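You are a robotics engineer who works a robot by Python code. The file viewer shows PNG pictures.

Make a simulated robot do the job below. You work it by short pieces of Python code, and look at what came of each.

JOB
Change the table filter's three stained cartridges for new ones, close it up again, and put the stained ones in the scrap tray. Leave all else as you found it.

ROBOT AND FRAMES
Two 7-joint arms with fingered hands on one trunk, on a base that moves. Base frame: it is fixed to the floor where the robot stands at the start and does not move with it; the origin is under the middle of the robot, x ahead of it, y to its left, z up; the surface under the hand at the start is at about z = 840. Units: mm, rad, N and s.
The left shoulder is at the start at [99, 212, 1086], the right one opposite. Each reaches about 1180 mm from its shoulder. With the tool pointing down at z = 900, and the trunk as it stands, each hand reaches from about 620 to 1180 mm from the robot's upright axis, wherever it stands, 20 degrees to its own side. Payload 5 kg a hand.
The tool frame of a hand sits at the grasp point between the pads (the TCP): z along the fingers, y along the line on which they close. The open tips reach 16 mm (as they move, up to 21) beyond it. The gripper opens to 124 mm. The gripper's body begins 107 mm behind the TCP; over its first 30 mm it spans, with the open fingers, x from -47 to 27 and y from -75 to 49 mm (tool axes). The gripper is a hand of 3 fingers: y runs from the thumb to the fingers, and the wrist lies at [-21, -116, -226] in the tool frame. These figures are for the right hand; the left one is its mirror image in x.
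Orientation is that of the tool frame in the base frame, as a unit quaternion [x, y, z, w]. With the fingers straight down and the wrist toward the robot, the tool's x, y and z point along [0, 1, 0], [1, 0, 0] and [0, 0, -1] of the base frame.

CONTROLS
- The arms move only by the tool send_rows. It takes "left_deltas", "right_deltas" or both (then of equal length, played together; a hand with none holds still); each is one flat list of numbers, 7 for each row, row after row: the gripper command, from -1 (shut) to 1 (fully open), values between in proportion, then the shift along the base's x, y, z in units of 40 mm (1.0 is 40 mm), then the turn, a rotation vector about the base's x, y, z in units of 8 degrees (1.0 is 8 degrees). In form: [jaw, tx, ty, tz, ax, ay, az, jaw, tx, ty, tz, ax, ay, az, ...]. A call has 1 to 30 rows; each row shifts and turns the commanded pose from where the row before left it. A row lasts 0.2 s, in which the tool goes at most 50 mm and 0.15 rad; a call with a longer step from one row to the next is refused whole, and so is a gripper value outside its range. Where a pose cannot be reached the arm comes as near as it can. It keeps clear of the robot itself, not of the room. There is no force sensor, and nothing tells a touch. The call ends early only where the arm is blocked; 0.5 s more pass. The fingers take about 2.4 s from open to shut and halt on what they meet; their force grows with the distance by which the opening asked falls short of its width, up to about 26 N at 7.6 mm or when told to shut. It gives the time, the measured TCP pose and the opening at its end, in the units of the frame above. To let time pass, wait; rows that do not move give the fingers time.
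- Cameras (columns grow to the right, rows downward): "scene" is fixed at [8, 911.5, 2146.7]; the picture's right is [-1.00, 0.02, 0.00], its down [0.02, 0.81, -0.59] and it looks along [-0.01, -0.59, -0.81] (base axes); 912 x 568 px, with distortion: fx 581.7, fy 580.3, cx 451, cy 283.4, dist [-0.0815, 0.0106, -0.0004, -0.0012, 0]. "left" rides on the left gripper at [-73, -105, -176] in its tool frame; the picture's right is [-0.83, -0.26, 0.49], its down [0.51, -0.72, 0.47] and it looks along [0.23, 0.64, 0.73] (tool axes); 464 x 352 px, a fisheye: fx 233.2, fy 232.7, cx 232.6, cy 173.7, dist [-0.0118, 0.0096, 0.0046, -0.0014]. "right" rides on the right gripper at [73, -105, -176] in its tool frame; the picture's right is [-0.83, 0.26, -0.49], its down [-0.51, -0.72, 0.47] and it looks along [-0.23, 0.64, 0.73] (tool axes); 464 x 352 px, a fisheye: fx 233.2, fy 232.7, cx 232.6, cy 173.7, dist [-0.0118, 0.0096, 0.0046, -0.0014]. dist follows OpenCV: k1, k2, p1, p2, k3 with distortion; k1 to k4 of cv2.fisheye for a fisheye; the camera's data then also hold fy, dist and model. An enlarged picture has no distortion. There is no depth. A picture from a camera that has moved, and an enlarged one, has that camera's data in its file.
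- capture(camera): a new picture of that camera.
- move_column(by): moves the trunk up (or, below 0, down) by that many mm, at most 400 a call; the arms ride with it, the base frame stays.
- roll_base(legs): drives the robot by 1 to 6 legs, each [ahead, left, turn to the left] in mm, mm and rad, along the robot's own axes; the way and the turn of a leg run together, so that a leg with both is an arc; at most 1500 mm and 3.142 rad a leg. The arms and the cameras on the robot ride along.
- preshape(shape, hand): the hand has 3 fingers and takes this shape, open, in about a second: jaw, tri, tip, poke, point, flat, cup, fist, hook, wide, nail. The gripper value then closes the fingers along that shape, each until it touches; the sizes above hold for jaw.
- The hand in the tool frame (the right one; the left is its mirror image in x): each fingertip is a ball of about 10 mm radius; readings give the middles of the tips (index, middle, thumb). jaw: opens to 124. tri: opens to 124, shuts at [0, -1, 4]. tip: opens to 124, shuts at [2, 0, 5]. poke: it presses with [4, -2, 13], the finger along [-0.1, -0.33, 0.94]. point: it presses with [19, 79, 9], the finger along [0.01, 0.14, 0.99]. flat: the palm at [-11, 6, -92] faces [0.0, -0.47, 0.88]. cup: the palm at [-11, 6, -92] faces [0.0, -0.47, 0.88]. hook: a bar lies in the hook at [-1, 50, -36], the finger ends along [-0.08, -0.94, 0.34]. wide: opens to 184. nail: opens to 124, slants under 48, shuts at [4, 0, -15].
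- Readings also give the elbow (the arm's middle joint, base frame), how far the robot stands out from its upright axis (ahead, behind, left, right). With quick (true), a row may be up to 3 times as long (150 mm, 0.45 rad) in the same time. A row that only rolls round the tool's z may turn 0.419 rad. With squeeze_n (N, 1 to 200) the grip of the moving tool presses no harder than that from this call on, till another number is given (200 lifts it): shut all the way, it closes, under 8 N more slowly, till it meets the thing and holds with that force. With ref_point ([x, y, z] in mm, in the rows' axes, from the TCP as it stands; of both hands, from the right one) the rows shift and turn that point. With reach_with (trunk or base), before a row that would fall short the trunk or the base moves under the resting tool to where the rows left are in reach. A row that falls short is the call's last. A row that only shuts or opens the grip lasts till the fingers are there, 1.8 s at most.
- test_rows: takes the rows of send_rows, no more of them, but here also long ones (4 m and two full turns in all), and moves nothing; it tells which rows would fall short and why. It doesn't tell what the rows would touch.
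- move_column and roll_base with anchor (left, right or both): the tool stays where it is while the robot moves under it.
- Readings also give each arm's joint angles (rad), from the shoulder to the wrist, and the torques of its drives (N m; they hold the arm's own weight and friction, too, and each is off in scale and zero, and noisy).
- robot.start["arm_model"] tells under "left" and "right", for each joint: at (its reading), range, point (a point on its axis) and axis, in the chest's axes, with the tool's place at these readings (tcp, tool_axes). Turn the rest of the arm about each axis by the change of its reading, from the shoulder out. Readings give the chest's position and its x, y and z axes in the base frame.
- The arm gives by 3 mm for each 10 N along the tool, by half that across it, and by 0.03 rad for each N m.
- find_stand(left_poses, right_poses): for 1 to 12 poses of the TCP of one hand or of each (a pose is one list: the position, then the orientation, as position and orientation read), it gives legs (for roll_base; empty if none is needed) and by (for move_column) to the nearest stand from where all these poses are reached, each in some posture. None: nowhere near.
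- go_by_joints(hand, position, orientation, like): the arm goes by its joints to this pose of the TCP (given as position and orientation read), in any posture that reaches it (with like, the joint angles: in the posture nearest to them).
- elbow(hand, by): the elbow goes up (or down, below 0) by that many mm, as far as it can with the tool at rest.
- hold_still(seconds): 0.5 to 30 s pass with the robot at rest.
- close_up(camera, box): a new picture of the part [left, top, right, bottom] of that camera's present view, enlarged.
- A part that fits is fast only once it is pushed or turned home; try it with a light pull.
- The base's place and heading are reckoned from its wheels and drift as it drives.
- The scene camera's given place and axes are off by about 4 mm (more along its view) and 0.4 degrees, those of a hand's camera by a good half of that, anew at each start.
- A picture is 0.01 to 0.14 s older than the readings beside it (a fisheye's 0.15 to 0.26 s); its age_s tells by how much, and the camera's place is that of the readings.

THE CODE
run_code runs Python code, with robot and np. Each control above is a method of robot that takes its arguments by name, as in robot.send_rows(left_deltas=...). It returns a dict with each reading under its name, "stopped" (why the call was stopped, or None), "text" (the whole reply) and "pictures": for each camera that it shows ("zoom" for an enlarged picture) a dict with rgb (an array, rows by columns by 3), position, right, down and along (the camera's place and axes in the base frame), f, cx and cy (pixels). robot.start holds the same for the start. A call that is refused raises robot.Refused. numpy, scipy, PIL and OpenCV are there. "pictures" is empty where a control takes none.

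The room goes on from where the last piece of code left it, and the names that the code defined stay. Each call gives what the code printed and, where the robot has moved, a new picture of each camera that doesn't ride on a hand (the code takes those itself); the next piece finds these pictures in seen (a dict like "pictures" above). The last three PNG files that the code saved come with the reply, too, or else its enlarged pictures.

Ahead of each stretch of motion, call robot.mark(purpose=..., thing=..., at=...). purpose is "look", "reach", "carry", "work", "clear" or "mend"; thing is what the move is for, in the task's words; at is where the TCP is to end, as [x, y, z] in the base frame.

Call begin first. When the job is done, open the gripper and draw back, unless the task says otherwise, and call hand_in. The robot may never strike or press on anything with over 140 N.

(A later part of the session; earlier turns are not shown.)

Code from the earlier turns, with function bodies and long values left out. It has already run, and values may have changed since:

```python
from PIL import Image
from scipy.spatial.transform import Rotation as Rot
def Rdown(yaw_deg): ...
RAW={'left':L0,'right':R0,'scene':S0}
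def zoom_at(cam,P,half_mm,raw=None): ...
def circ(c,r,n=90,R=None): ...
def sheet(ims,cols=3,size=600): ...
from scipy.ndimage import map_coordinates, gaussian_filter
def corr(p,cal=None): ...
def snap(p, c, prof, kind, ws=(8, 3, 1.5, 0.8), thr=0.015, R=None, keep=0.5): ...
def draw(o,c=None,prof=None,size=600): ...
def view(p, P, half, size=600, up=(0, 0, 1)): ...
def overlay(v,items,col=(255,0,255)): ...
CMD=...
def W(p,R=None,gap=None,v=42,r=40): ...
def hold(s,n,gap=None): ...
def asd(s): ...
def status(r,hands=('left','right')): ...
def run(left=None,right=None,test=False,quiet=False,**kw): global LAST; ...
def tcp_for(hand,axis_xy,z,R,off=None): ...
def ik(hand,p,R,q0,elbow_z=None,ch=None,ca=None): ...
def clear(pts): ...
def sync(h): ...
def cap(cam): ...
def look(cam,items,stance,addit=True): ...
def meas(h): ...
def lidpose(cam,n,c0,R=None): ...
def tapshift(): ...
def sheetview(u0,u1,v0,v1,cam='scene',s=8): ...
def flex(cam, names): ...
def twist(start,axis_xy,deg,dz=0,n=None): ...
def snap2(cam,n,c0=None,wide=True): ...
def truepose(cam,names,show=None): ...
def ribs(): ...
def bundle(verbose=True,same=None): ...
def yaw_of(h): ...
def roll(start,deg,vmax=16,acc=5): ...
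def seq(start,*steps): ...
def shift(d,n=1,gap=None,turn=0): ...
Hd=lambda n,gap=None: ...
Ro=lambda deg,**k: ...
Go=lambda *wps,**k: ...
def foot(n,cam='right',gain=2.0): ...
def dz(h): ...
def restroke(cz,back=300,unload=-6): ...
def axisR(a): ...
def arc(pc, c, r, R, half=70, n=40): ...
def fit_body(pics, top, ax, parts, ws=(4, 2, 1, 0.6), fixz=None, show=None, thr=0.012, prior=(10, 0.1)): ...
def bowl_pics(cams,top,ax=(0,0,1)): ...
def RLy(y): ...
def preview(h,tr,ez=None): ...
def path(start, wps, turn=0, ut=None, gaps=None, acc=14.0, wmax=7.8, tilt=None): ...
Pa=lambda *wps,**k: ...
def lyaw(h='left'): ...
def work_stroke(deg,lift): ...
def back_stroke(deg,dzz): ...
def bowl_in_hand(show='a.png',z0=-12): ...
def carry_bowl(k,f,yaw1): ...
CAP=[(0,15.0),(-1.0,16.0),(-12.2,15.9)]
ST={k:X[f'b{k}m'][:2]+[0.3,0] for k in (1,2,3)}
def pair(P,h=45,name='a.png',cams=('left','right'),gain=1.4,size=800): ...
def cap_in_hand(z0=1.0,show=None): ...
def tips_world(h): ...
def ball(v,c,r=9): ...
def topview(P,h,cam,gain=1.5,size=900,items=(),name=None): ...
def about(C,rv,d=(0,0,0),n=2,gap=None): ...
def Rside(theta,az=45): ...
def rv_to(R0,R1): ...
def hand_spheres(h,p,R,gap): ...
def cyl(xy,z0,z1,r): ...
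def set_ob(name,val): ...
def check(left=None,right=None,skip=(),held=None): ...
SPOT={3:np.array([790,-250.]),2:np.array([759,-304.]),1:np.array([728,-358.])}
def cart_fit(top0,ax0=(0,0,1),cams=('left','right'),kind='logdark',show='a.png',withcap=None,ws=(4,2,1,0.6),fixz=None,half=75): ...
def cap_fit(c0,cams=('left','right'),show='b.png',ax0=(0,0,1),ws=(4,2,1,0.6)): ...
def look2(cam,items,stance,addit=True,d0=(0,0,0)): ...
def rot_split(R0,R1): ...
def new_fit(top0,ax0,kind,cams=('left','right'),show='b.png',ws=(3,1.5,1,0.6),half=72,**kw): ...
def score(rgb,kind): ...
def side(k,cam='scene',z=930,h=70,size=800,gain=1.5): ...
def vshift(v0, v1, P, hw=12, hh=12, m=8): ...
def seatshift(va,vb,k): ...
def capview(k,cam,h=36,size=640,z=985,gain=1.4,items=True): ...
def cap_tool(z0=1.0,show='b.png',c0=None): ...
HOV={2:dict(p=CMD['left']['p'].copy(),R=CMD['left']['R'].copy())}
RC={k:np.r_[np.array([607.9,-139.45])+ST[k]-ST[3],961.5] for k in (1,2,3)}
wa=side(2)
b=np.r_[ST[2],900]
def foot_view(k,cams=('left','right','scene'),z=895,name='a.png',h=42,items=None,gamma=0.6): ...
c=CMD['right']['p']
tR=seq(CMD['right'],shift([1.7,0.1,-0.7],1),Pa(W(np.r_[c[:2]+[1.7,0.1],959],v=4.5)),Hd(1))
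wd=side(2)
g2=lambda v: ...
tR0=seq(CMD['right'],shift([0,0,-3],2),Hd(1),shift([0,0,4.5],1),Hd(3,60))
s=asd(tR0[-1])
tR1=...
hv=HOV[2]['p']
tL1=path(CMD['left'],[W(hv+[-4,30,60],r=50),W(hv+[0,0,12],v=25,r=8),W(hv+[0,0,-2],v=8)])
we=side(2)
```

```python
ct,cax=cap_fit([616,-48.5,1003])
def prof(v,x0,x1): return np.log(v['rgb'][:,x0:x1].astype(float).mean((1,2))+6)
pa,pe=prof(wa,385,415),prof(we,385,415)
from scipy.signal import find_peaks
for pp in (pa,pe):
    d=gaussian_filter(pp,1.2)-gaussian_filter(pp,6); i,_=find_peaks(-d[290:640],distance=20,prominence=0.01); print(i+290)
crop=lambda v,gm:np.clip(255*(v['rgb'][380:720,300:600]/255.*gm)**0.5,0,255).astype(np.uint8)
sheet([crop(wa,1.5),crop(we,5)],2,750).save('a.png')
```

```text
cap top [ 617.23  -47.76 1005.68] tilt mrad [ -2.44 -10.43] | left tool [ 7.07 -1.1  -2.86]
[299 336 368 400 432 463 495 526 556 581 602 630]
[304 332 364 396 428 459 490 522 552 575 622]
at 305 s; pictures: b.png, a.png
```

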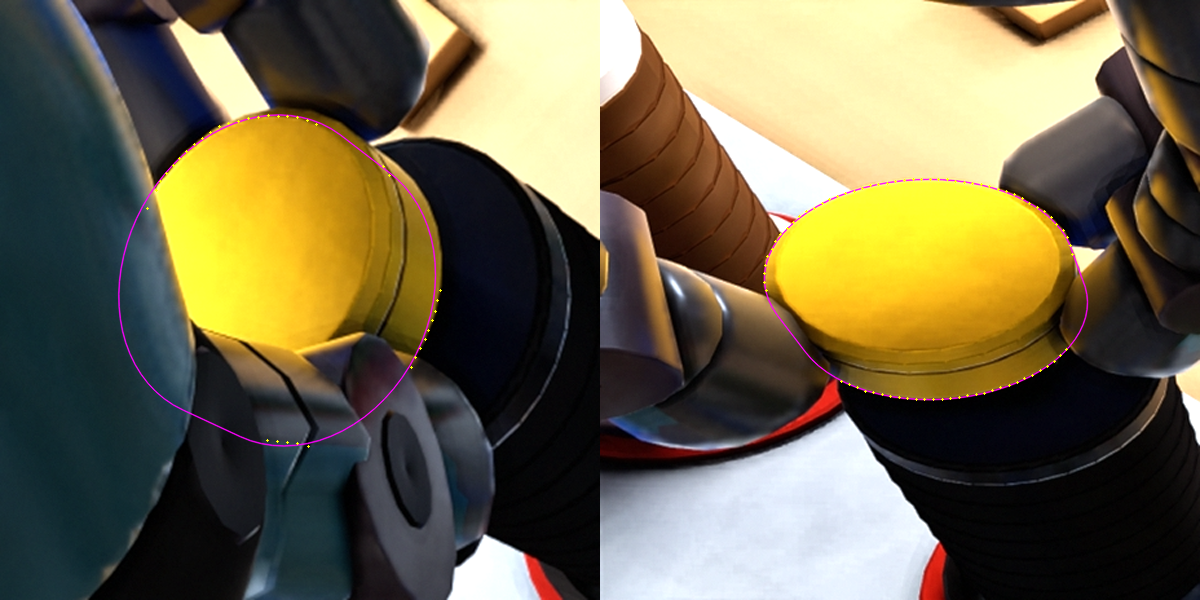

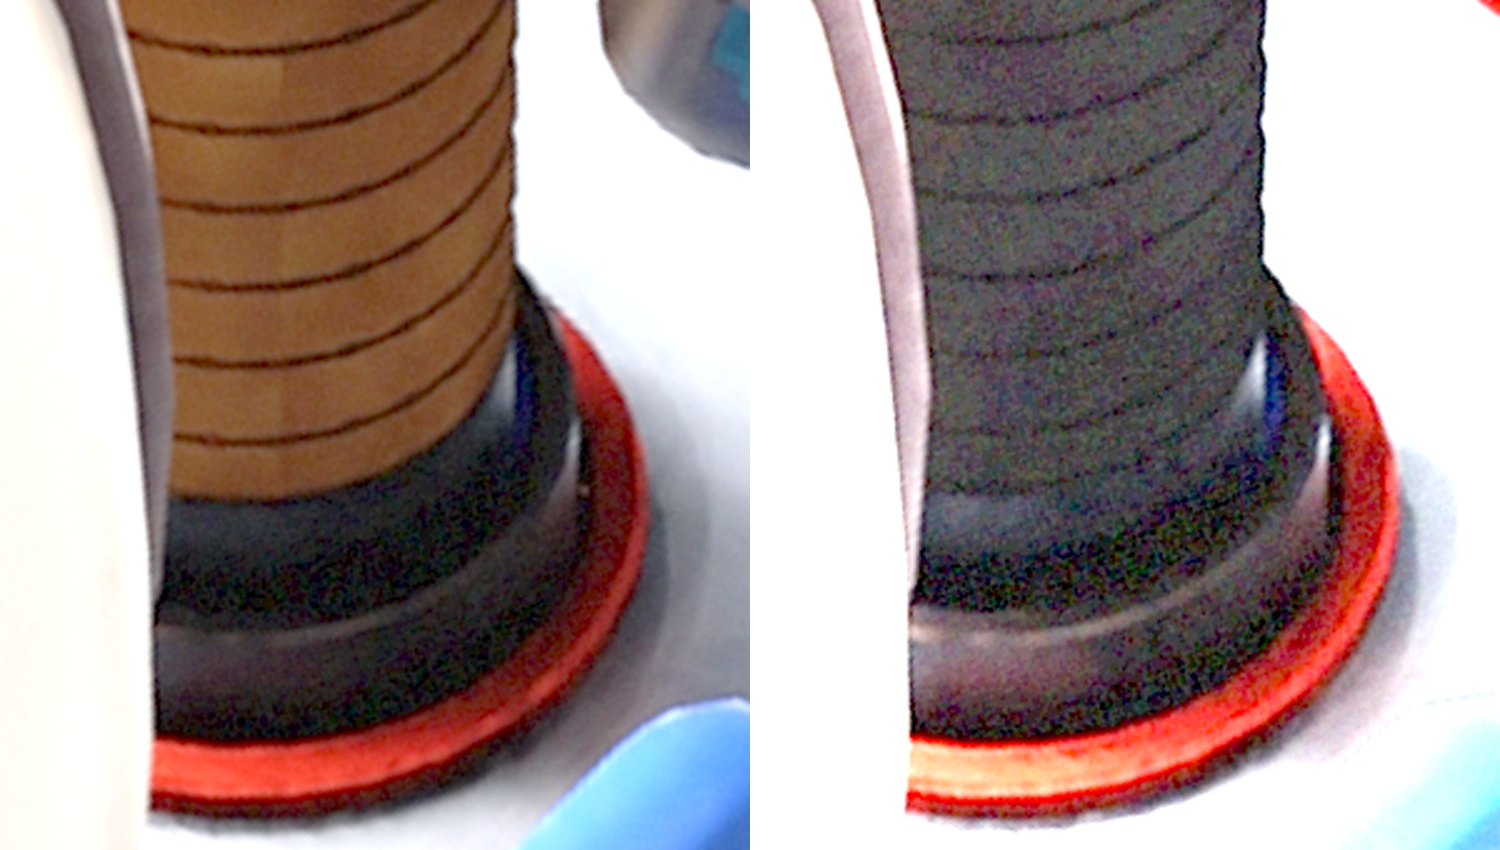

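```python
c=CMD['left']['p']; print(c)
tL=seq(CMD['left'],shift([0.6,-4.3,-2.5],2),Pa(W(np.r_[c[:2]+[0.6,-4.3],990.5],v=3.5)),Hd(1))
r=run(left=tL)
pair(np.r_[ST[2],985],42,'a.png',gain=1.9)
```

```text
[ 613.42  -55.94 1003.8 ]
left at [615.  -58.2 991.8] meas-cmd [0.98 2.04 1.3 ] rot mrad [-0.73 -2.73 -8.91] gap 20.9 
   tips [[-9.5, 18.1, 3.9], [16.7, 19.8, 4.5], [-0.6, -25.4, 4.1]] q [2.002, 0.511, -2.046, 2.042, 0.82, -0.888, 1.354] elbow [465.3, 416.4, 1394.9]
t 306.9 chest [15.8, 0.4, 1347.4] base [-0.5, 0.4, 0.002] stopped None
at 307 s; pictures: scene, a.png
```

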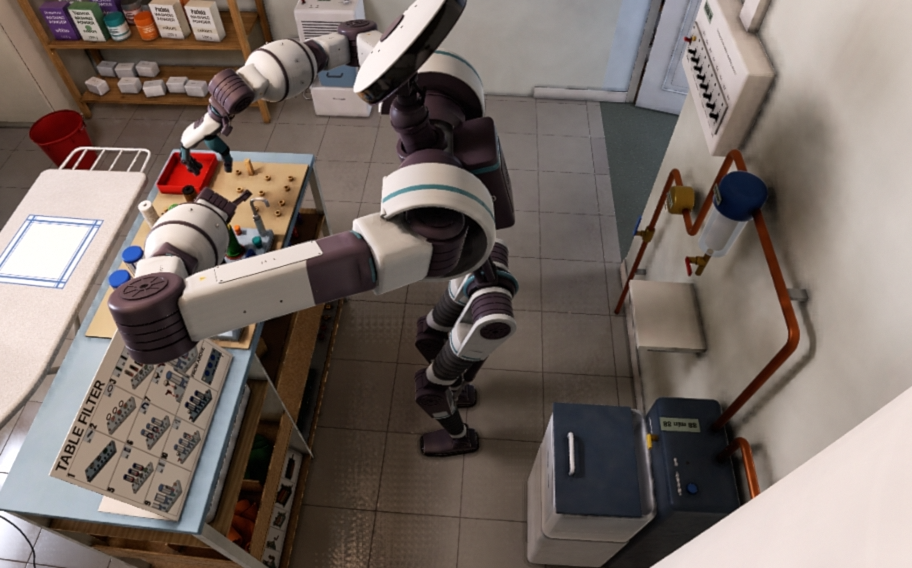

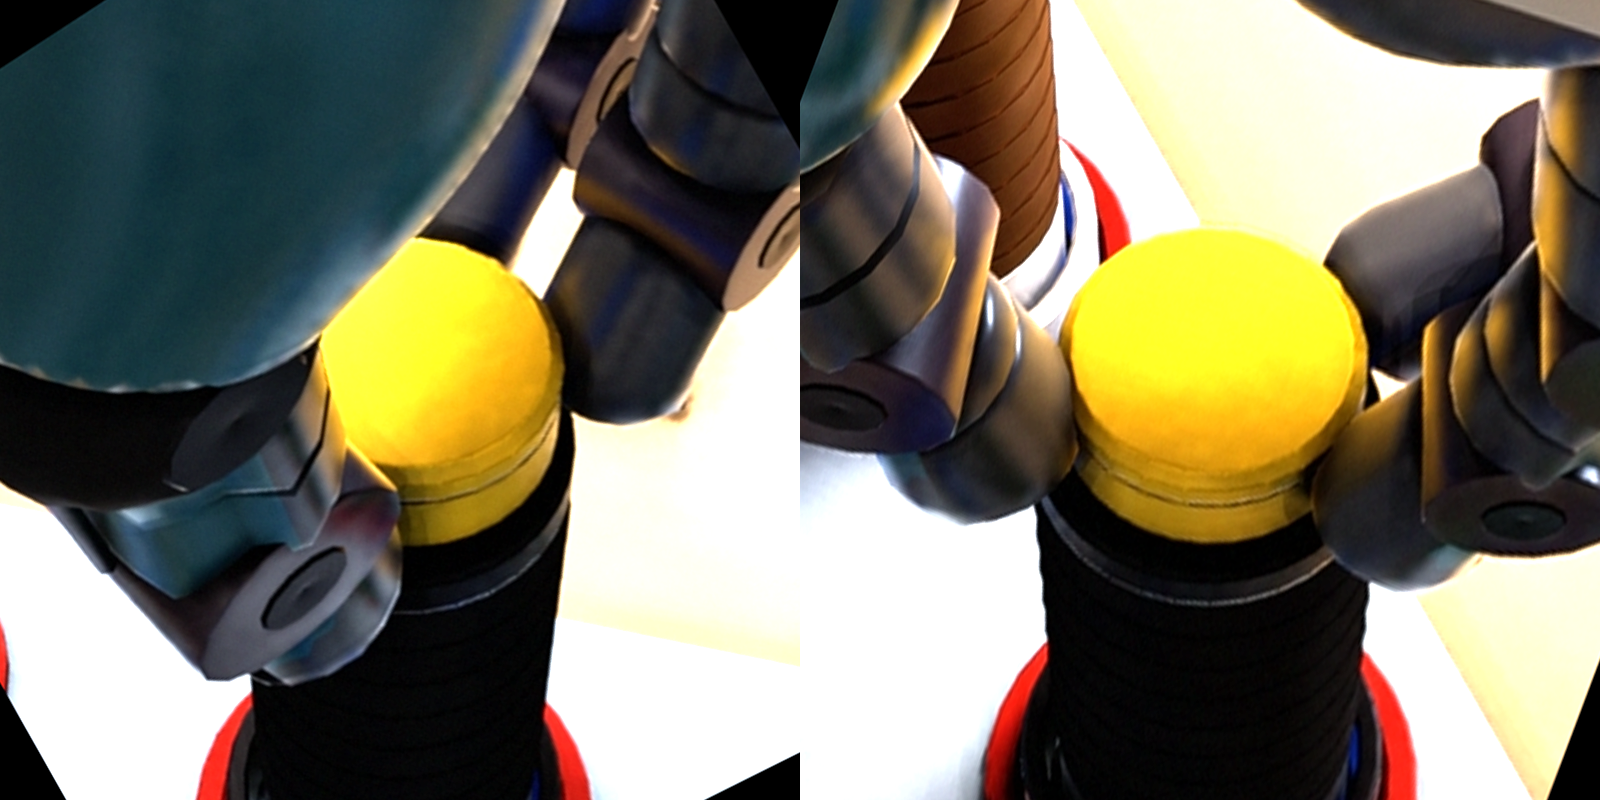

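```python
set_ob('st2',cyl(ST[2],879,991,19))
robot.mark(purpose='work',thing='yellow cap, pressed onto the carbon cartridge',at=(CMD['left']['p']-[0,0,2]).tolist())
r=run(left=seq(CMD['left'],shift([0,0,-3],2),Hd(1),shift([0,0,2],1,gap=46),Hd(2)),quiet=True); print(r['left_finger_gap'])
c=CMD['left']['p']; gc=np.array([622.5,34.2,988.9])
tL=path(CMD['left'],[W(np.r_[c[:2],1022],v=18,r=12,gap=48),W(np.r_[gc[:2]+[0,-3],1024],v=25,r=18),W(gc+[0,0,14],v=12,r=5),W(gc,v=6)])
check(left=tL); preview('left',tL)
robot.mark(purpose='reach',thing='yellow cap of the sediment cartridge',at=gc.tolist())
r=run(left=tL+hold(tL[-1],1))
o=cap_tool(show=None); ds=[draw(o)]
for k in (2,3):
    zz=zoom_at('left',np.r_[ST[k],985],28,corr(RAW['left'])); o3=snap(zz,np.r_[ST[k],990.5],CAP,'ylin',ws=(4,2,1,0.6)); print(k,o3['c']); ds.append(draw(o3))
sheet(ds,3).save('b.png')
pair(np.r_[ST[1],985],42,'a.png')
```

```text
36.1
11 rows; close: {('left', 'st1'): (5, 10), ('left', 'st2'): (5, 0), ('left', 'st3'): (37, 0), 'hands': (99, 1)}
forearm to sheet, least 213.0 end q [ 2.04  0.7  -2.1   2.1   0.83 -0.81  1.23] elbow [ 416.  497. 1397.]
left at [624.7  35.1 989.3] meas-cmd [2.2 0.9 0.4] rot mrad [-0.73 -2.73 -8.91] gap 44.0 
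   tips [[-9.2, 32.6, 5.1], [14.8, 32.5, 5.1], [0.3, -33.7, 3.7]] q [2.033, 0.702, -2.108, 2.087, 0.827, -0.792, 1.225] elbow [415.5, 496.0, 1403.0]
t 311.2 chest [15.1, -0.5, 1347.0] base [-0.5, 0.4, 0.002] stopped None
cap top: base [627.05  37.56 987.4 ] tool [3.31 0.77 1.9 ] 79 | on ray at z=0,2,4: [[2.5, -0.3], [3.4, 0.8], [4.2, 2.0]]
2 [618.16 -53.55 987.72]
3 [ 609.14 -143.1   987.37]
at 311 s; pictures: scene, b.png, a.png
```

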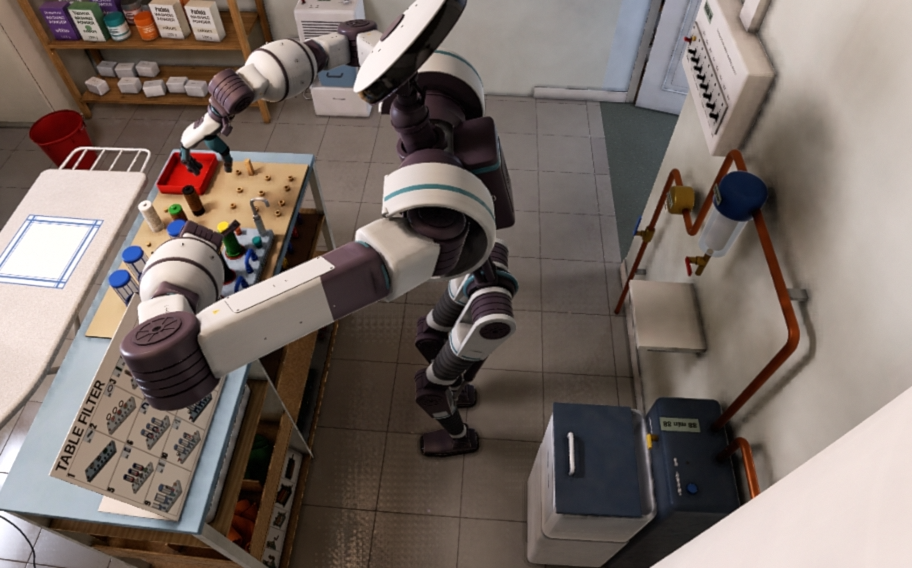

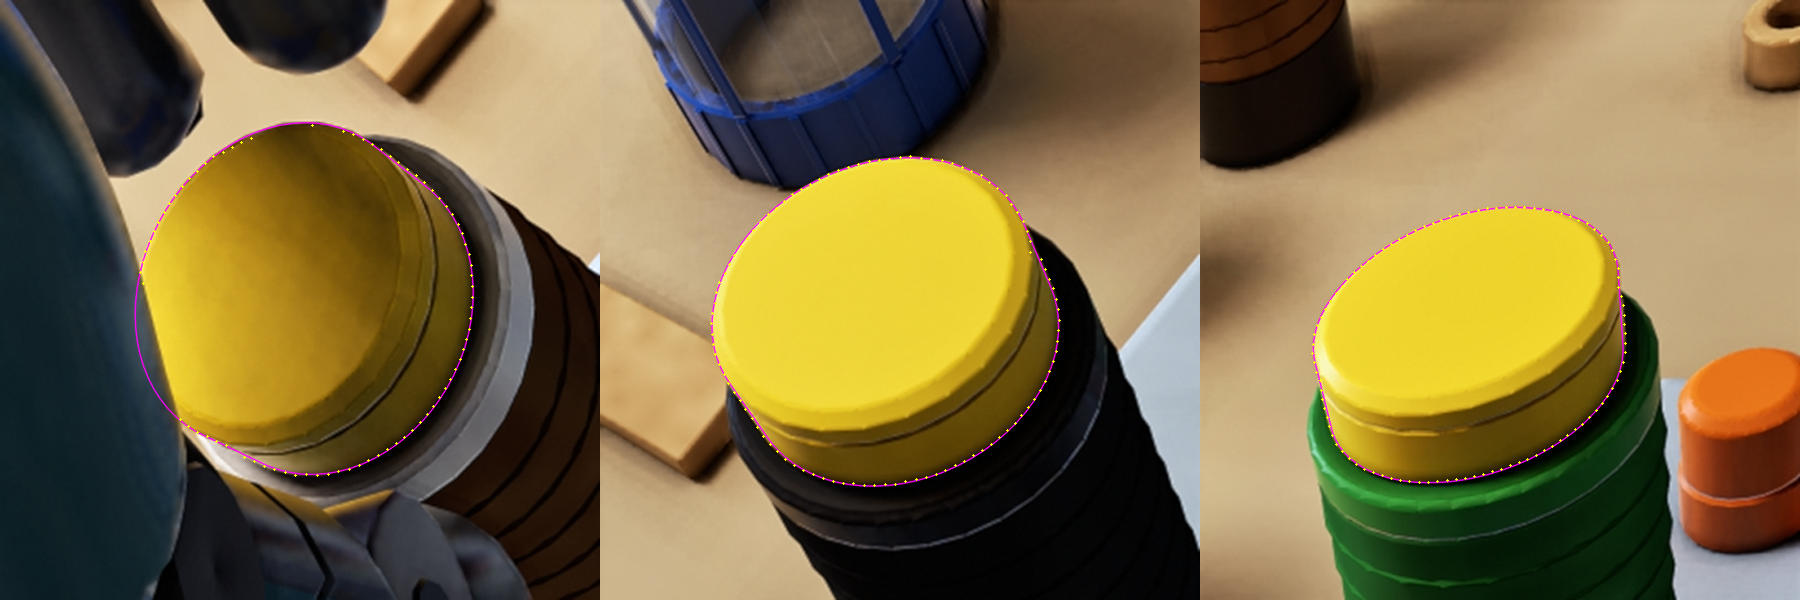

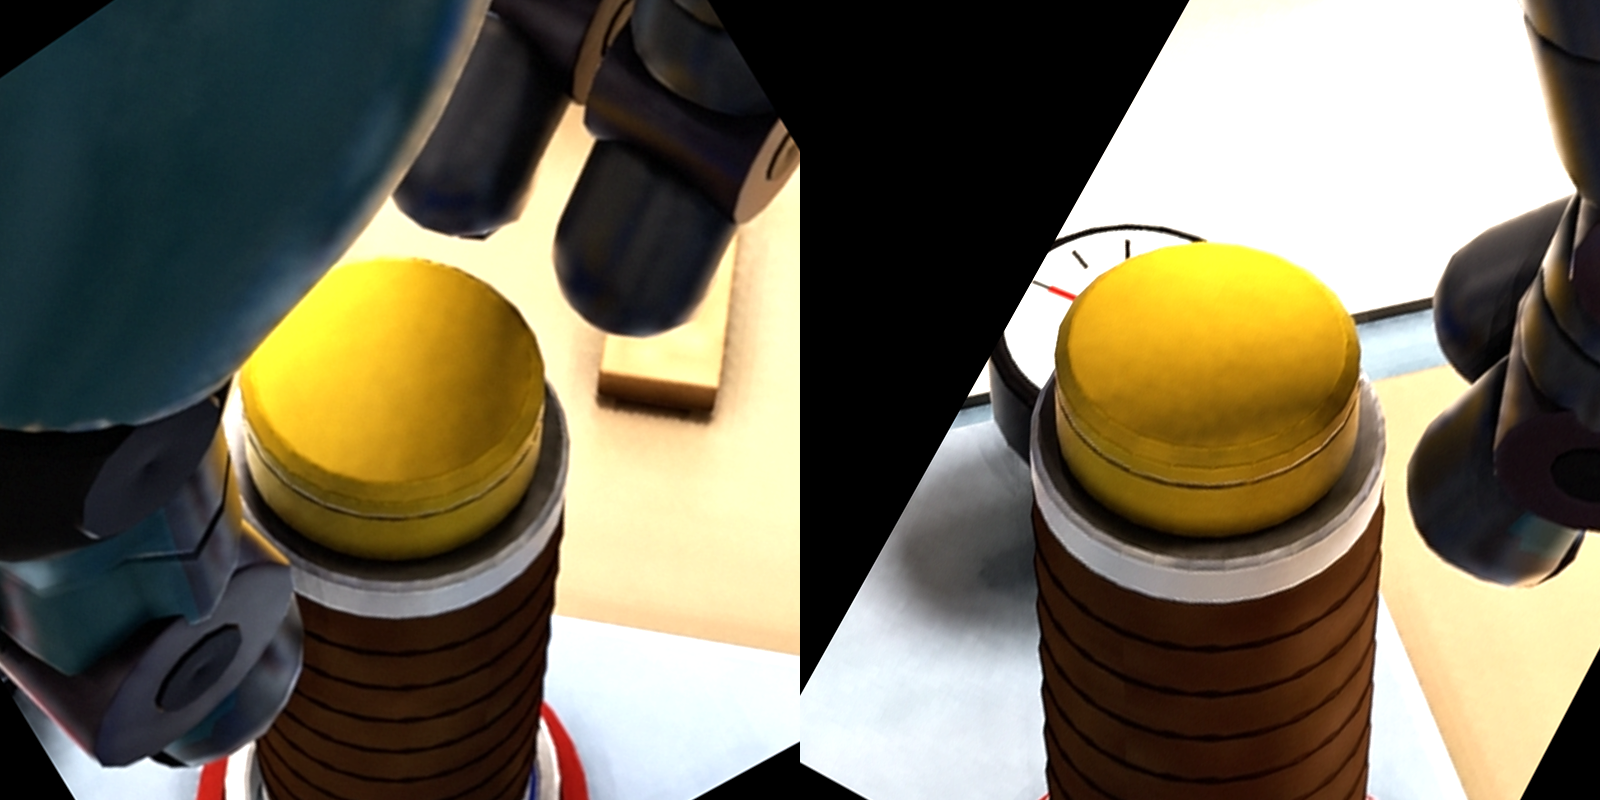

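```python
r=run(left=seq(CMD['left'],shift([0.5,0.9,1.3],1,gap=42),Hd(1,0)),squeeze_n=6,quiet=True)
robot.mark(purpose='work',thing='yellow cap of the sediment cartridge, lifted off',at=(CMD['left']['p']+[0,0,16]).tolist())
r=run(left=seq(CMD['left'],shift([0,0,2],1),shift([0,0,14],4),Hd(1)))
pair(np.r_[ST[1],990],42,'a.png')
```

```text
left at [ 623.2   36.3 1007.3] meas-cmd [0.2 1.2 1.1] rot mrad [-0.73 -2.73 -8.91] gap 24.4 
   tips [[-9.5, 22.0, 5.9], [14.8, 21.1, 4.1], [-0.2, -23.0, 3.7]] q [2.073, 0.705, -2.112, 2.101, 0.867, -0.794, 1.213] elbow [409.1, 495.8, 1413.8]
t 314.4 chest [13.5, 0.1, 1348.5] base [-0.5, 0.4, 0.002] stopped None
at 314 s; pictures: scene, a.png
```

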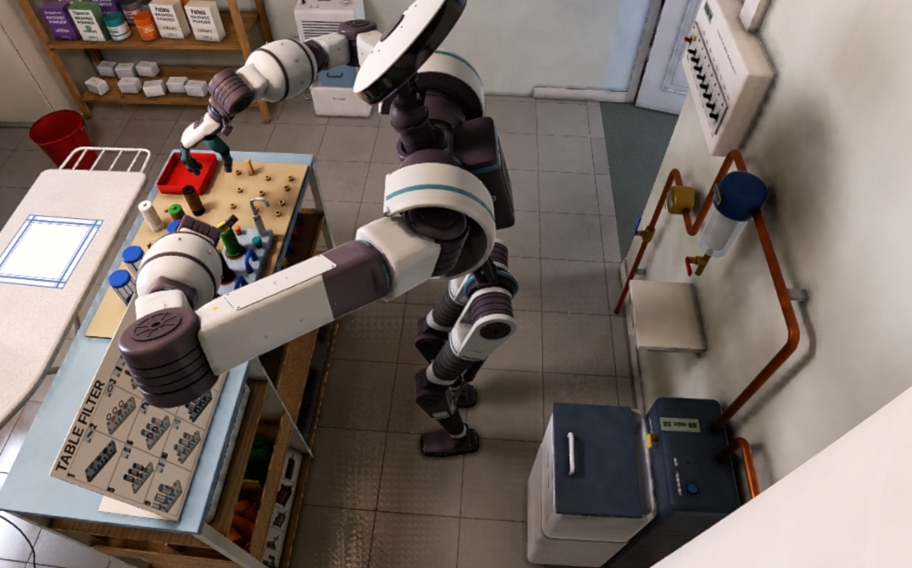

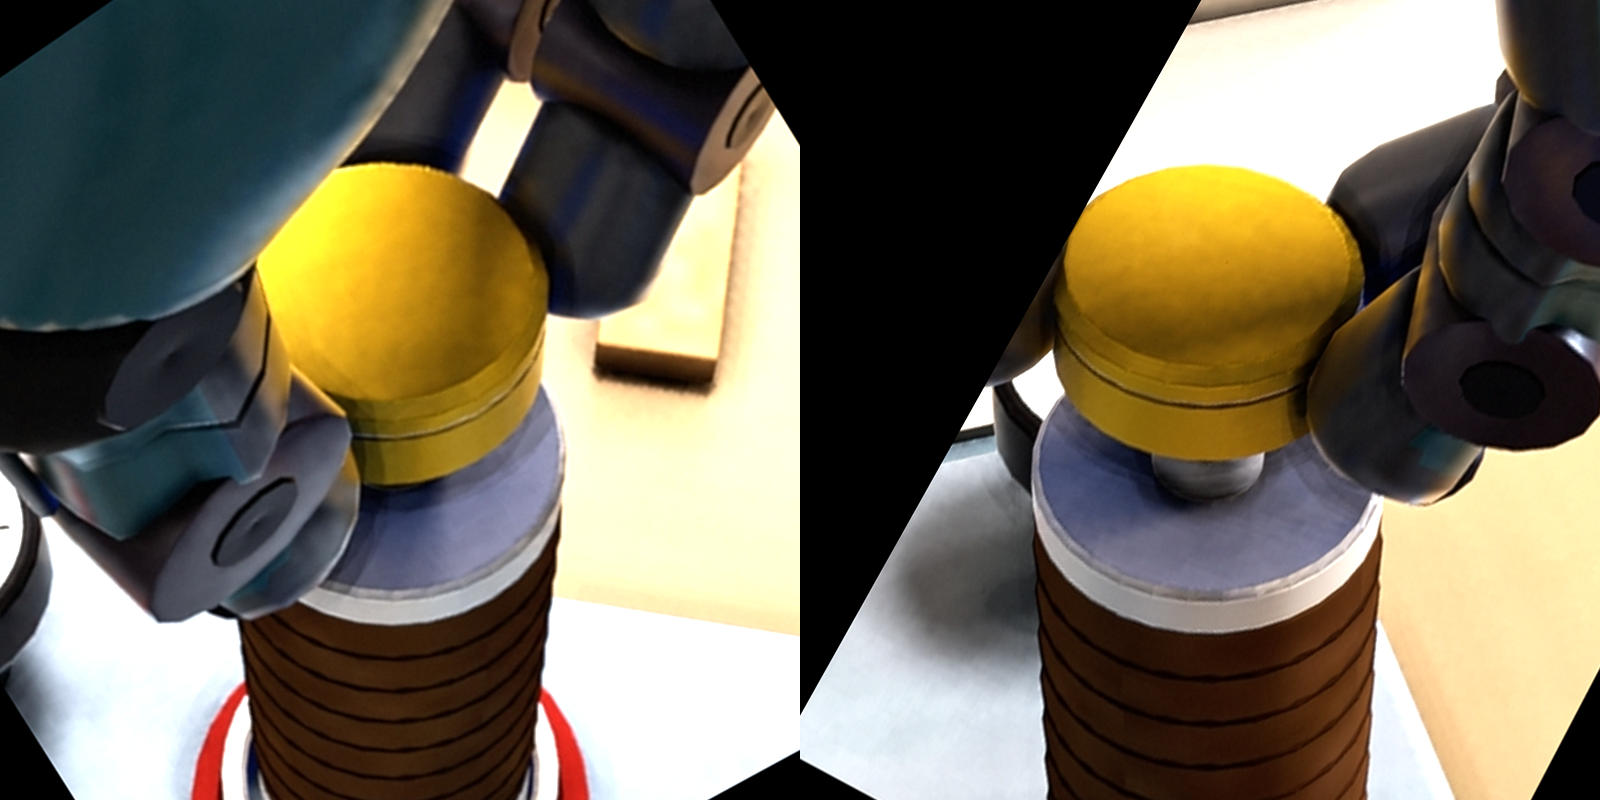

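```python
HOV[1]=dict(p=CMD['left']['p'].copy(),R=CMD['left']['R'].copy())
set_ob('st1',cyl(ST[1],879,987,19))
c=CMD['left']['p']
tL=path(CMD['left'],[W(c+[0,3,35],v=25,r=25),W([595,130,1100],r=60),W([575,235,1135])])
g=RC[1]+[0,-0.5,0]
tR=hold(CMD['right'],1)+path(CMD['right'],[W([g[0]+3,-35,1062],v=38,r=50),W(g+[0,0,70],v=30,r=30),W(g,v=16)])
check(left=tL,right=tR,held={'left':(0,14,16)}); preview('left',tL); preview('right',tR)
run(left=tL,right=tR,test=True);
```

```text
17 rows; close: {('left load', 'st1'): (11, 0), ('right', 'st1'): (12, 16), ('left', 'st1'): (13, 0), 'hands': (91, 15)}
forearm to sheet, least 225.0 end q [ 2.41  1.22 -2.16  2.25  1.33 -0.85  0.6 ] elbow [ 207.  650. 1426.]
forearm to sheet, least 257.0 end q [ 1.26  0.49 -1.27  2.03 -2.67  1.65 -1.83] elbow [ 409. -406. 1109.]
17 rows: every row is in reach
left fingertips at the last pose, as now bent (base frame): [[590.0, 217.0, 1131.0], [602.0, 238.0, 1131.0], [556.0, 247.0, 1132.0]]
right fingertips at the last pose, as now bent (base frame): [[667.0, 48.0, 959.0], [667.0, 23.0, 959.0], [583.0, 39.0, 961.0]]
at 314 s; pictures: scene
```

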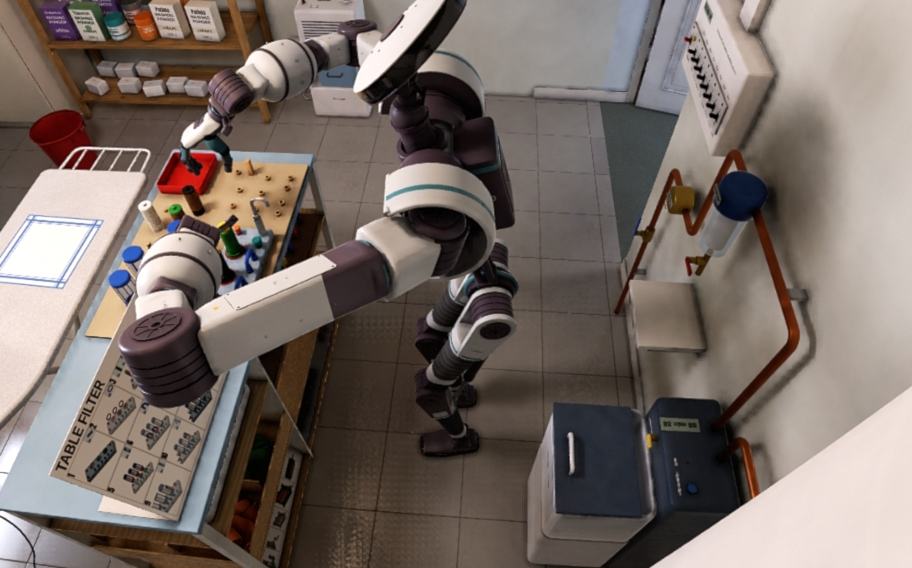

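```python
robot.mark(purpose='reach',thing='stained sediment cartridge',at=g.tolist())
r=run(left=tL,right=tR+hold(tR[-1],1))
pair(np.r_[ST[1],945],70,'a.png',cams=('left','right'),size=800)
w1l=side(1,'left')
```

```text
left at [ 576.5  235.8 1134.8] meas-cmd [ 1.5  0.8 -0.2] rot mrad [-0.73 -2.73 -8.91] gap 24.4 
   tips [[-9.5, 22.0, 5.9], [14.8, 21.1, 4.1], [-0.2, -23.0, 3.7]] q [2.375, 1.227, -2.131, 2.25, 1.33, -0.852, 0.585] elbow [208.3, 651.2, 1419.4]
right at [627.6  37.4 964.6] meas-cmd [ 2.04 -1.75  3.1 ] rot mrad [-1.41 -1.41  2.83] gap 62.7 
   tips [[9.3, 40.9, 5.3], [-15.3, 40.4, 4.7], [-0.2, -42.7, 3.0]] q [1.318, 0.504, -1.335, 2.025, -2.635, 1.618, -1.785] elbow [416.0, -411.8, 1131.0]
t 318.2 chest [13.7, -0.0, 1348.1] base [-0.5, 0.4, 0.002] stopped None
at 318 s; pictures: scene, a.png
```

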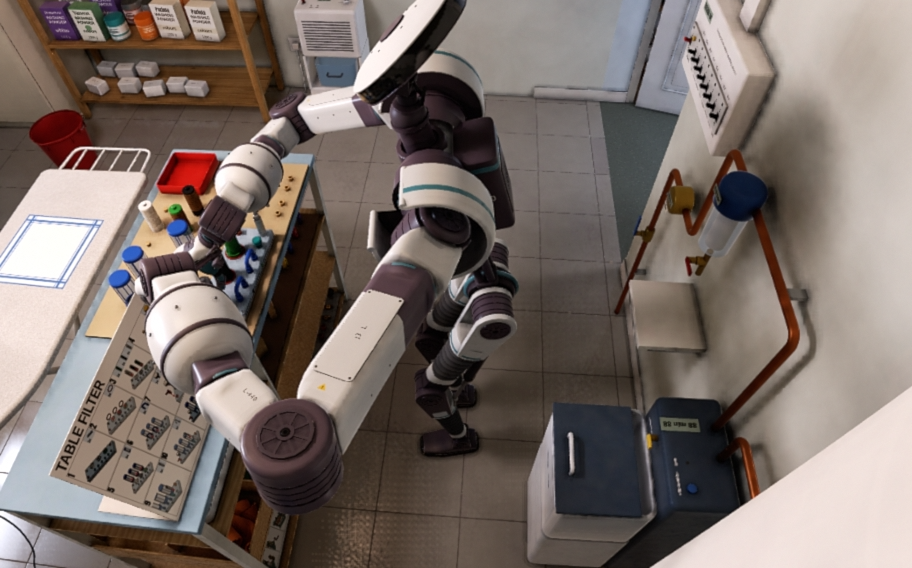

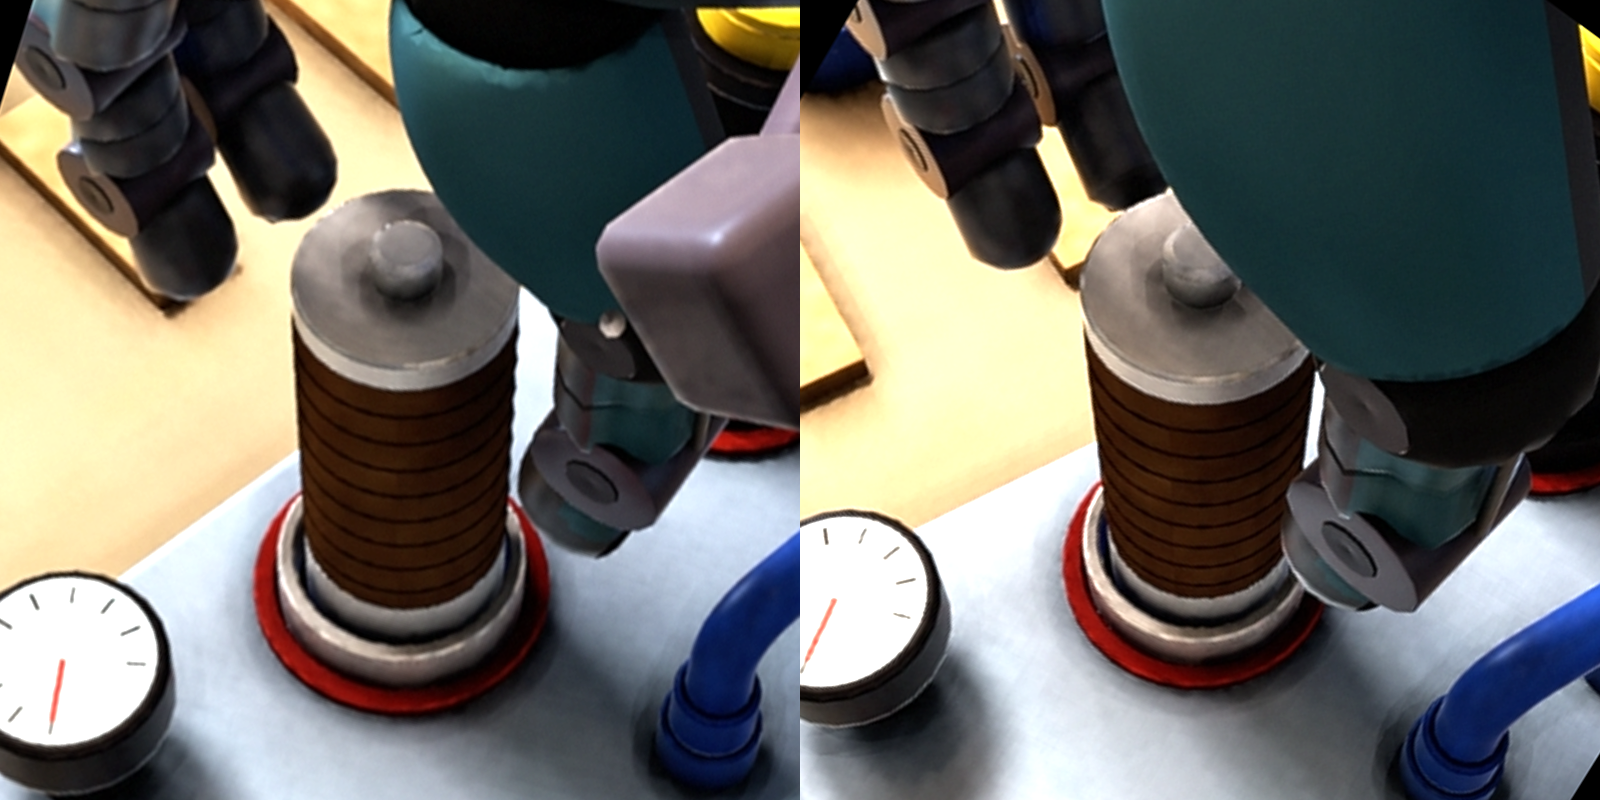

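```python
SPOT[1]=np.array([862.,-348])
set_ob('st1',cyl(ST[1],879,897,24))
r=run(right=seq(CMD['right'],shift([-0.8,1.8,-0.5],1,gap=54),Hd(1,0)),squeeze_n=14)
robot.mark(purpose='work',thing='stained sediment cartridge, pulled off its seat',at=(CMD['right']['p']+[0,0,25]).tolist())
c=CMD['right']['p']; sp=np.r_[SPOT[1]+[0,2.6],930.3]
tA=path(CMD['right'],[W(c+[0,0,22],v=10,r=3),W(c+[6,-6,135],v=34,r=60),W(sp+[-30,45,160],r=80),W(sp+[0,0,75],v=34,r=30),W(sp+[0,0,12],v=25,r=5),W(sp,v=6)])
check(right=tA[3:],held={'right':(-15,83,19)}); preview('right',tA)
```

```text
right at [626.6  40.2 963.5] meas-cmd [ 1.84 -0.75  2.5 ] rot mrad [-1.41 -1.41  2.83] gap 30.5 
   tips [[9.4, 23.7, 5.0], [-15.5, 23.9, 5.2], [-0.2, -29.5, 3.8]] q [1.316, 0.501, -1.337, 2.023, -2.637, 1.62, -1.782] elbow [418.4, -411.1, 1129.2]
t 320.3 chest [13.8, 0.2, 1348.1] base [-0.5, 0.4, 0.002] stopped None
22 rows; close: {('right load', 'st1'): (24, 0), ('right', 'old2'): (28, 21), ('right load', 'w'): (30, 14), ('right load', 'bowl3'): (33, 9), ('right load', 'gauge'): (34, 0), ('right load', 'st2'): (36, 4), ('right', 'w'): (37, 19), ('right load', 'tray'): (42, 21), ('right load', 'old2'): (43, 14), 'hands': (85, 2)}
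forearm to sheet, least 259.0 end q [ 1.3   0.83 -1.11  1.4  -2.27  1.   -2.55] elbow [ 341. -545. 1175.]
at 320 s; pictures: scene
```

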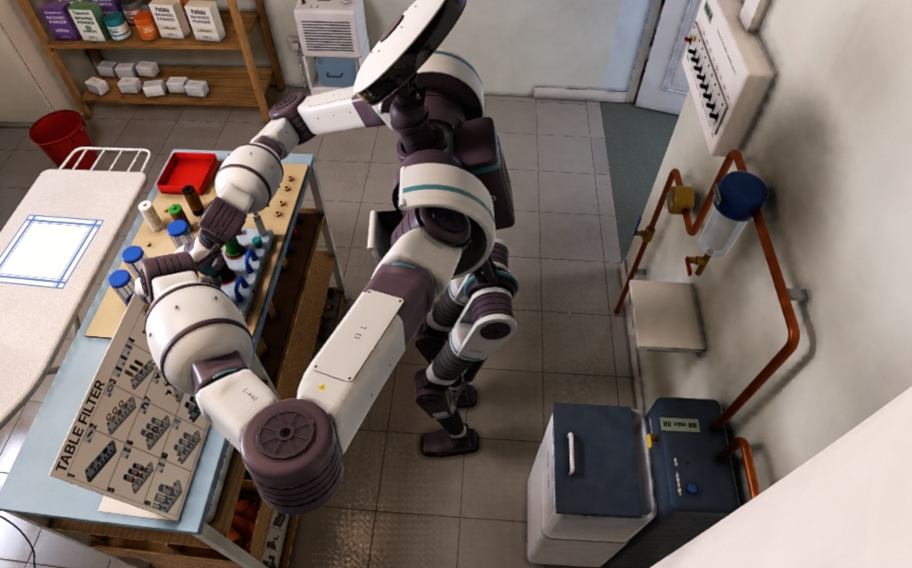

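```python
r=run(right=tA[:3],quiet=True)
robot.mark(purpose='carry',thing='stained sediment cartridge',at=sp.tolist())
r=run(right=tA[3:]+hold(tA[-1],1))
pair(np.r_[SPOT[1],900],70,'a.png',cams=('right','scene'))
foot_view(1,cams=('left',),name='b.png',z=888,h=36,items=[circ(np.r_[ST[1],893],23.6)],gamma=0.9)
```

```text
right at [ 861.9 -346.5  936.7] meas-cmd [-0.1 -1.1  6.4] rot mrad [-1.41 -7.07  5.66] gap 28.2 
   tips [[9.6, 18.2, 3.4], [-16.5, 23.4, 4.8], [1.3, -26.1, 2.8]] q [1.358, 0.852, -1.199, 1.403, -2.241, 0.962, -2.519] elbow [342.1, -546.5, 1197.7]
t 326.4 chest [14.3, -0.0, 1347.7] base [-0.5, 0.4, 0.002] stopped None
at 326 s; pictures: scene, a.png, b.png
```

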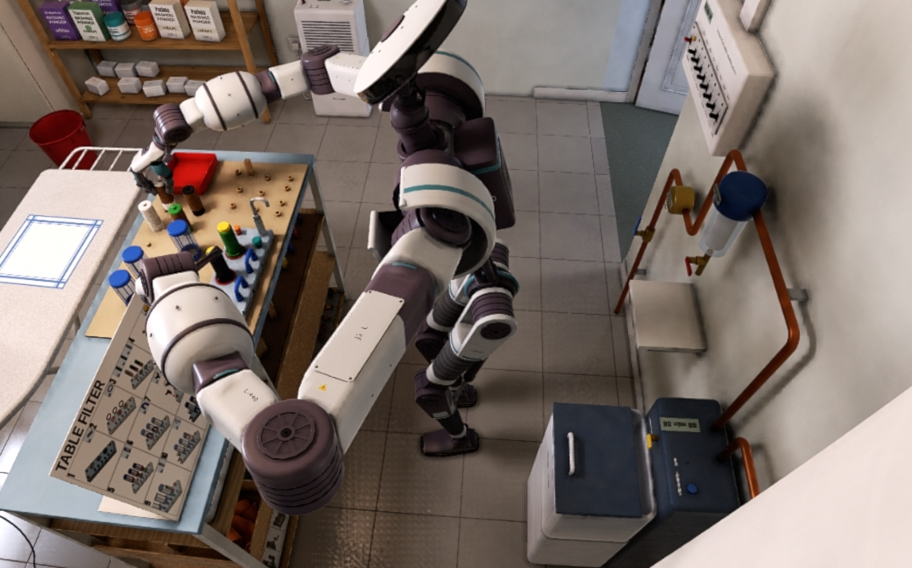

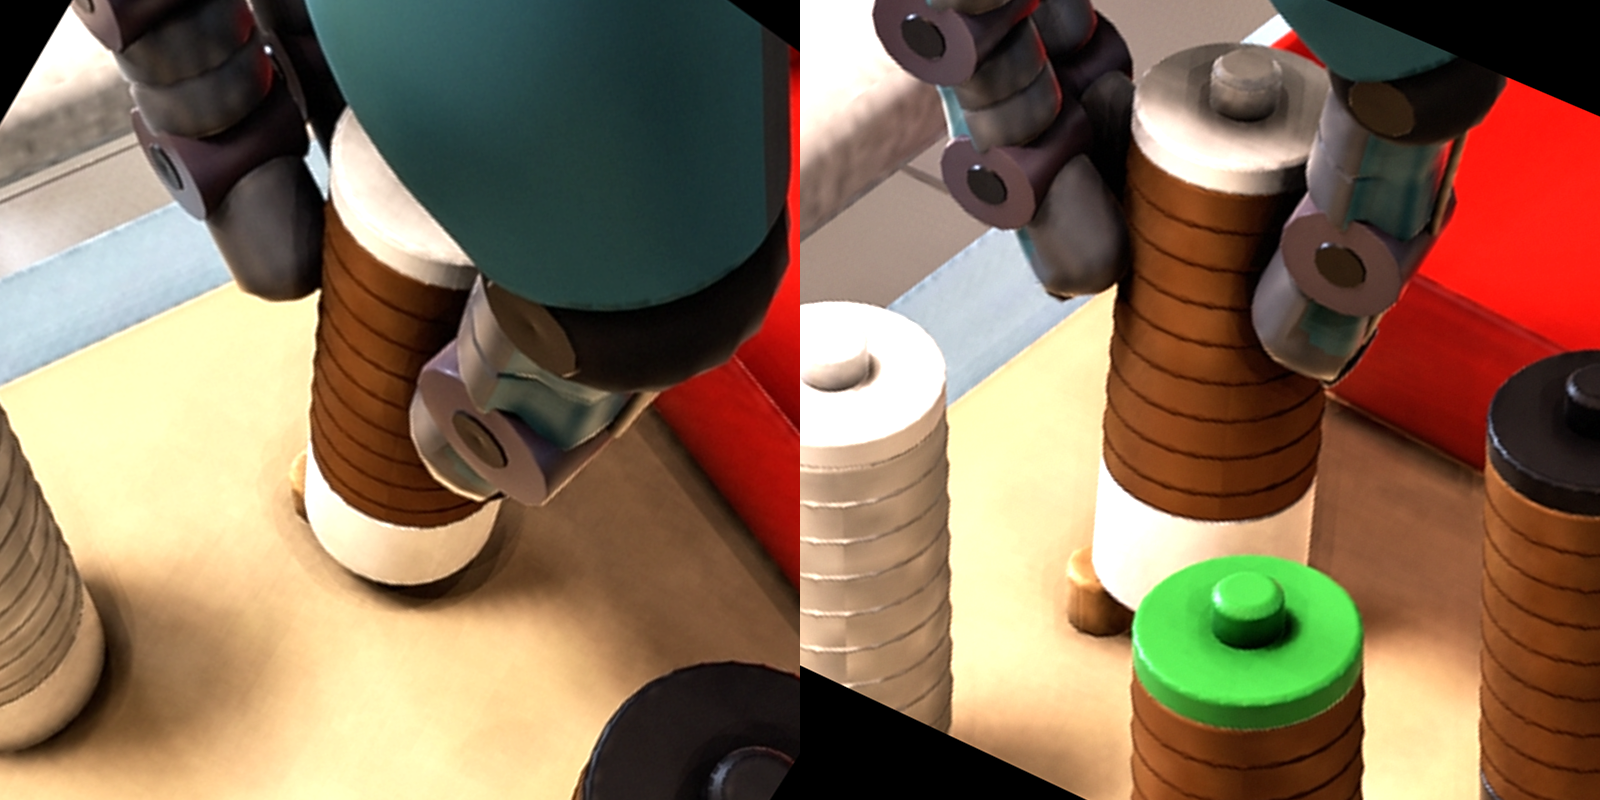

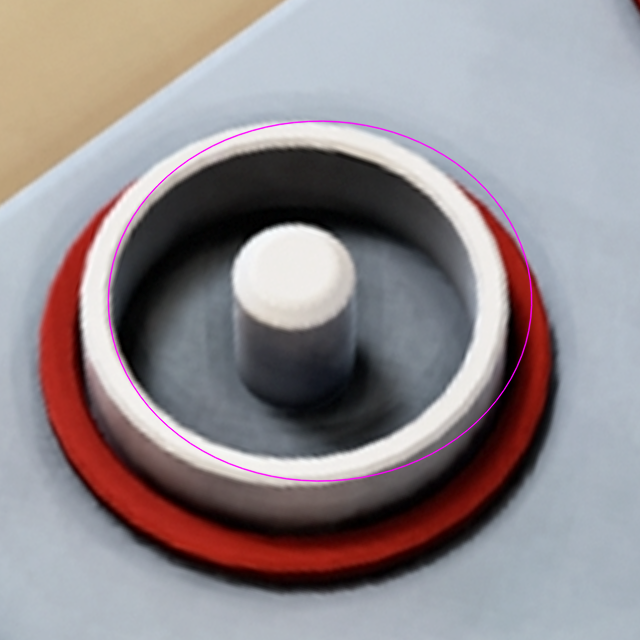

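```python
pics=[]
for cam in ('right','scene'):
    cap(cam); pics.append(zoom_at(cam,[860,-352,910],75,corr(RAW[cam])))
top,ax=fit_body(pics,np.array([860,-356,958.]),np.array([-0.02,-0.09,1]),[([(-6,19),(-78,19)],'blin')],show='a.png',ws=(5,3,1.5,0.8),prior=(10,0.2))
print(top,ax*1e3,top-98*ax)
b=tapshift()
z=zoom_at('scene',[800,-280,870],170,corr(RAW['scene'])); Image.fromarray(z['rgb']).save('b.png')
```

```text
[ 859.14 -357.5   962.91] [-31.9  -87.53 995.65] [ 862.27 -348.92  865.33]
{'tap': (-2.34, 3.28, 0.97), 'corner': (-2.11, 3.05, 1.0), 'sock': (0.0, 0.0, 1.0), 'sock2': (0.0, 0.0, 1.0)}
at 326 s; pictures: a.png, b.png
```

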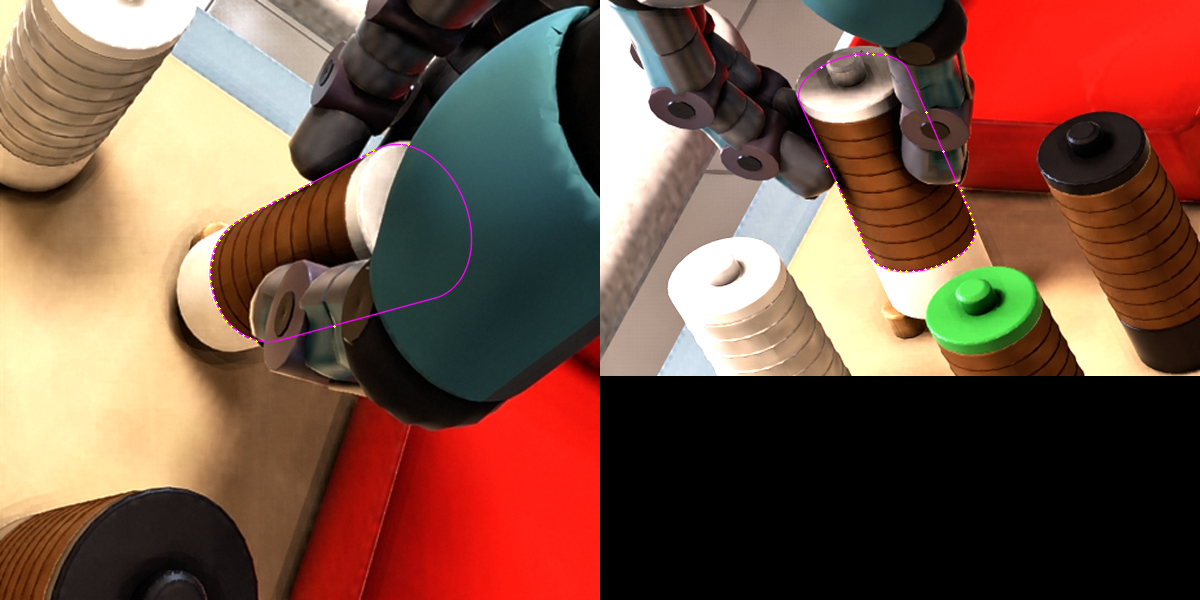

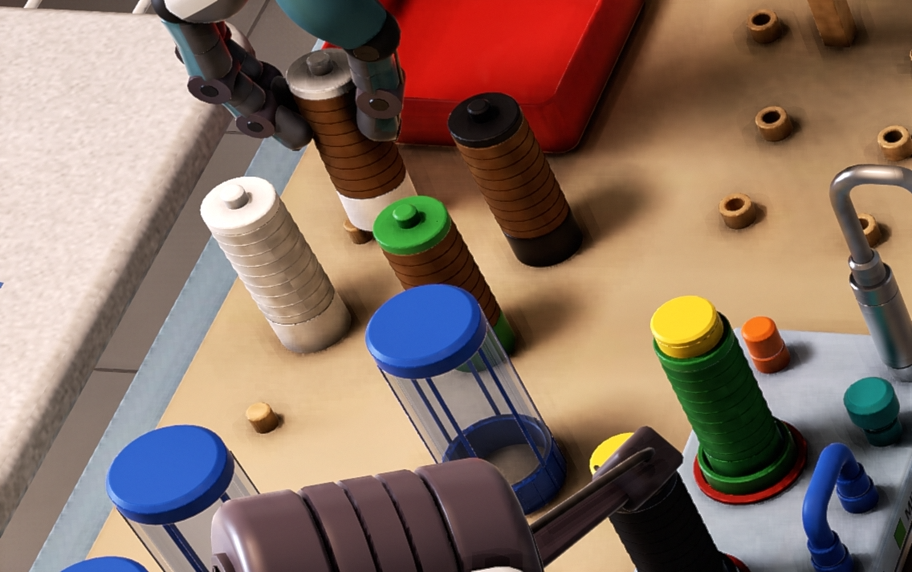

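```python
set_ob('studk',cyl((876.4,-339),850,865,6)); set_ob('studg',cyl((890,-199.6),850,865,6))
SPOT[1]=np.array([845.,-365])
p,R=meas('right'); Crel=np.array([862.3,-348.9,865.3])-p
rv=np.array([-0.0875,0.032-0.004,0]); Rr=Rot.from_rotvec(rv).as_matrix()
c=CMD['right']['p']; end=np.r_[SPOT[1],851.0]-Rr@(Crel-[0,0,1.0])-np.array([0,-0.8,2.2])
tM=path(CMD['right'],[W(c+[0,0,9.5],v=6,r=2),W(np.r_[end[:2],c[2]+9.5],v=10,r=4),W(end+[0,0,-0.5],v=5)],tilt=rv,ut=(0.9,2.3))
print(end,len(tM)); check(right=tM)
robot.mark(purpose='mend',thing='stained sediment cartridge, off the stud onto the mat',at=end.tolist())
r=run(right=tM+hold(tM[-1],1))
pair(np.r_[SPOT[1],900],70,'a.png',cams=('right','scene'))
```

```text
[ 846.62 -355.48  920.7 ] 8
8 rows; close: {('right', 'old2'): (14, 7), ('right', 'tray'): (35, 7), ('right', 'w'): (37, 0), ('right', 'studk'): (40, 7), 'hands': (460, 4)}
right at [ 845.3 -355.5  926. ] meas-cmd [-1.32 -0.02  5.8 ] rot mrad [ 2.61 -5.22  3.03] gap 28.2 
   tips [[9.1, 18.9, 3.7], [-15.9, 23.6, 4.8], [0.8, -25.2, 3.2]] q [1.361, 0.859, -1.229, 1.433, -2.295, 1.019, -2.503] elbow [341.4, -550.9, 1195.9]
t 328.3 chest [14.7, 0.2, 1347.9] base [-0.5, 0.4, 0.002] stopped None
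at 328 s; pictures: scene, a.png
```

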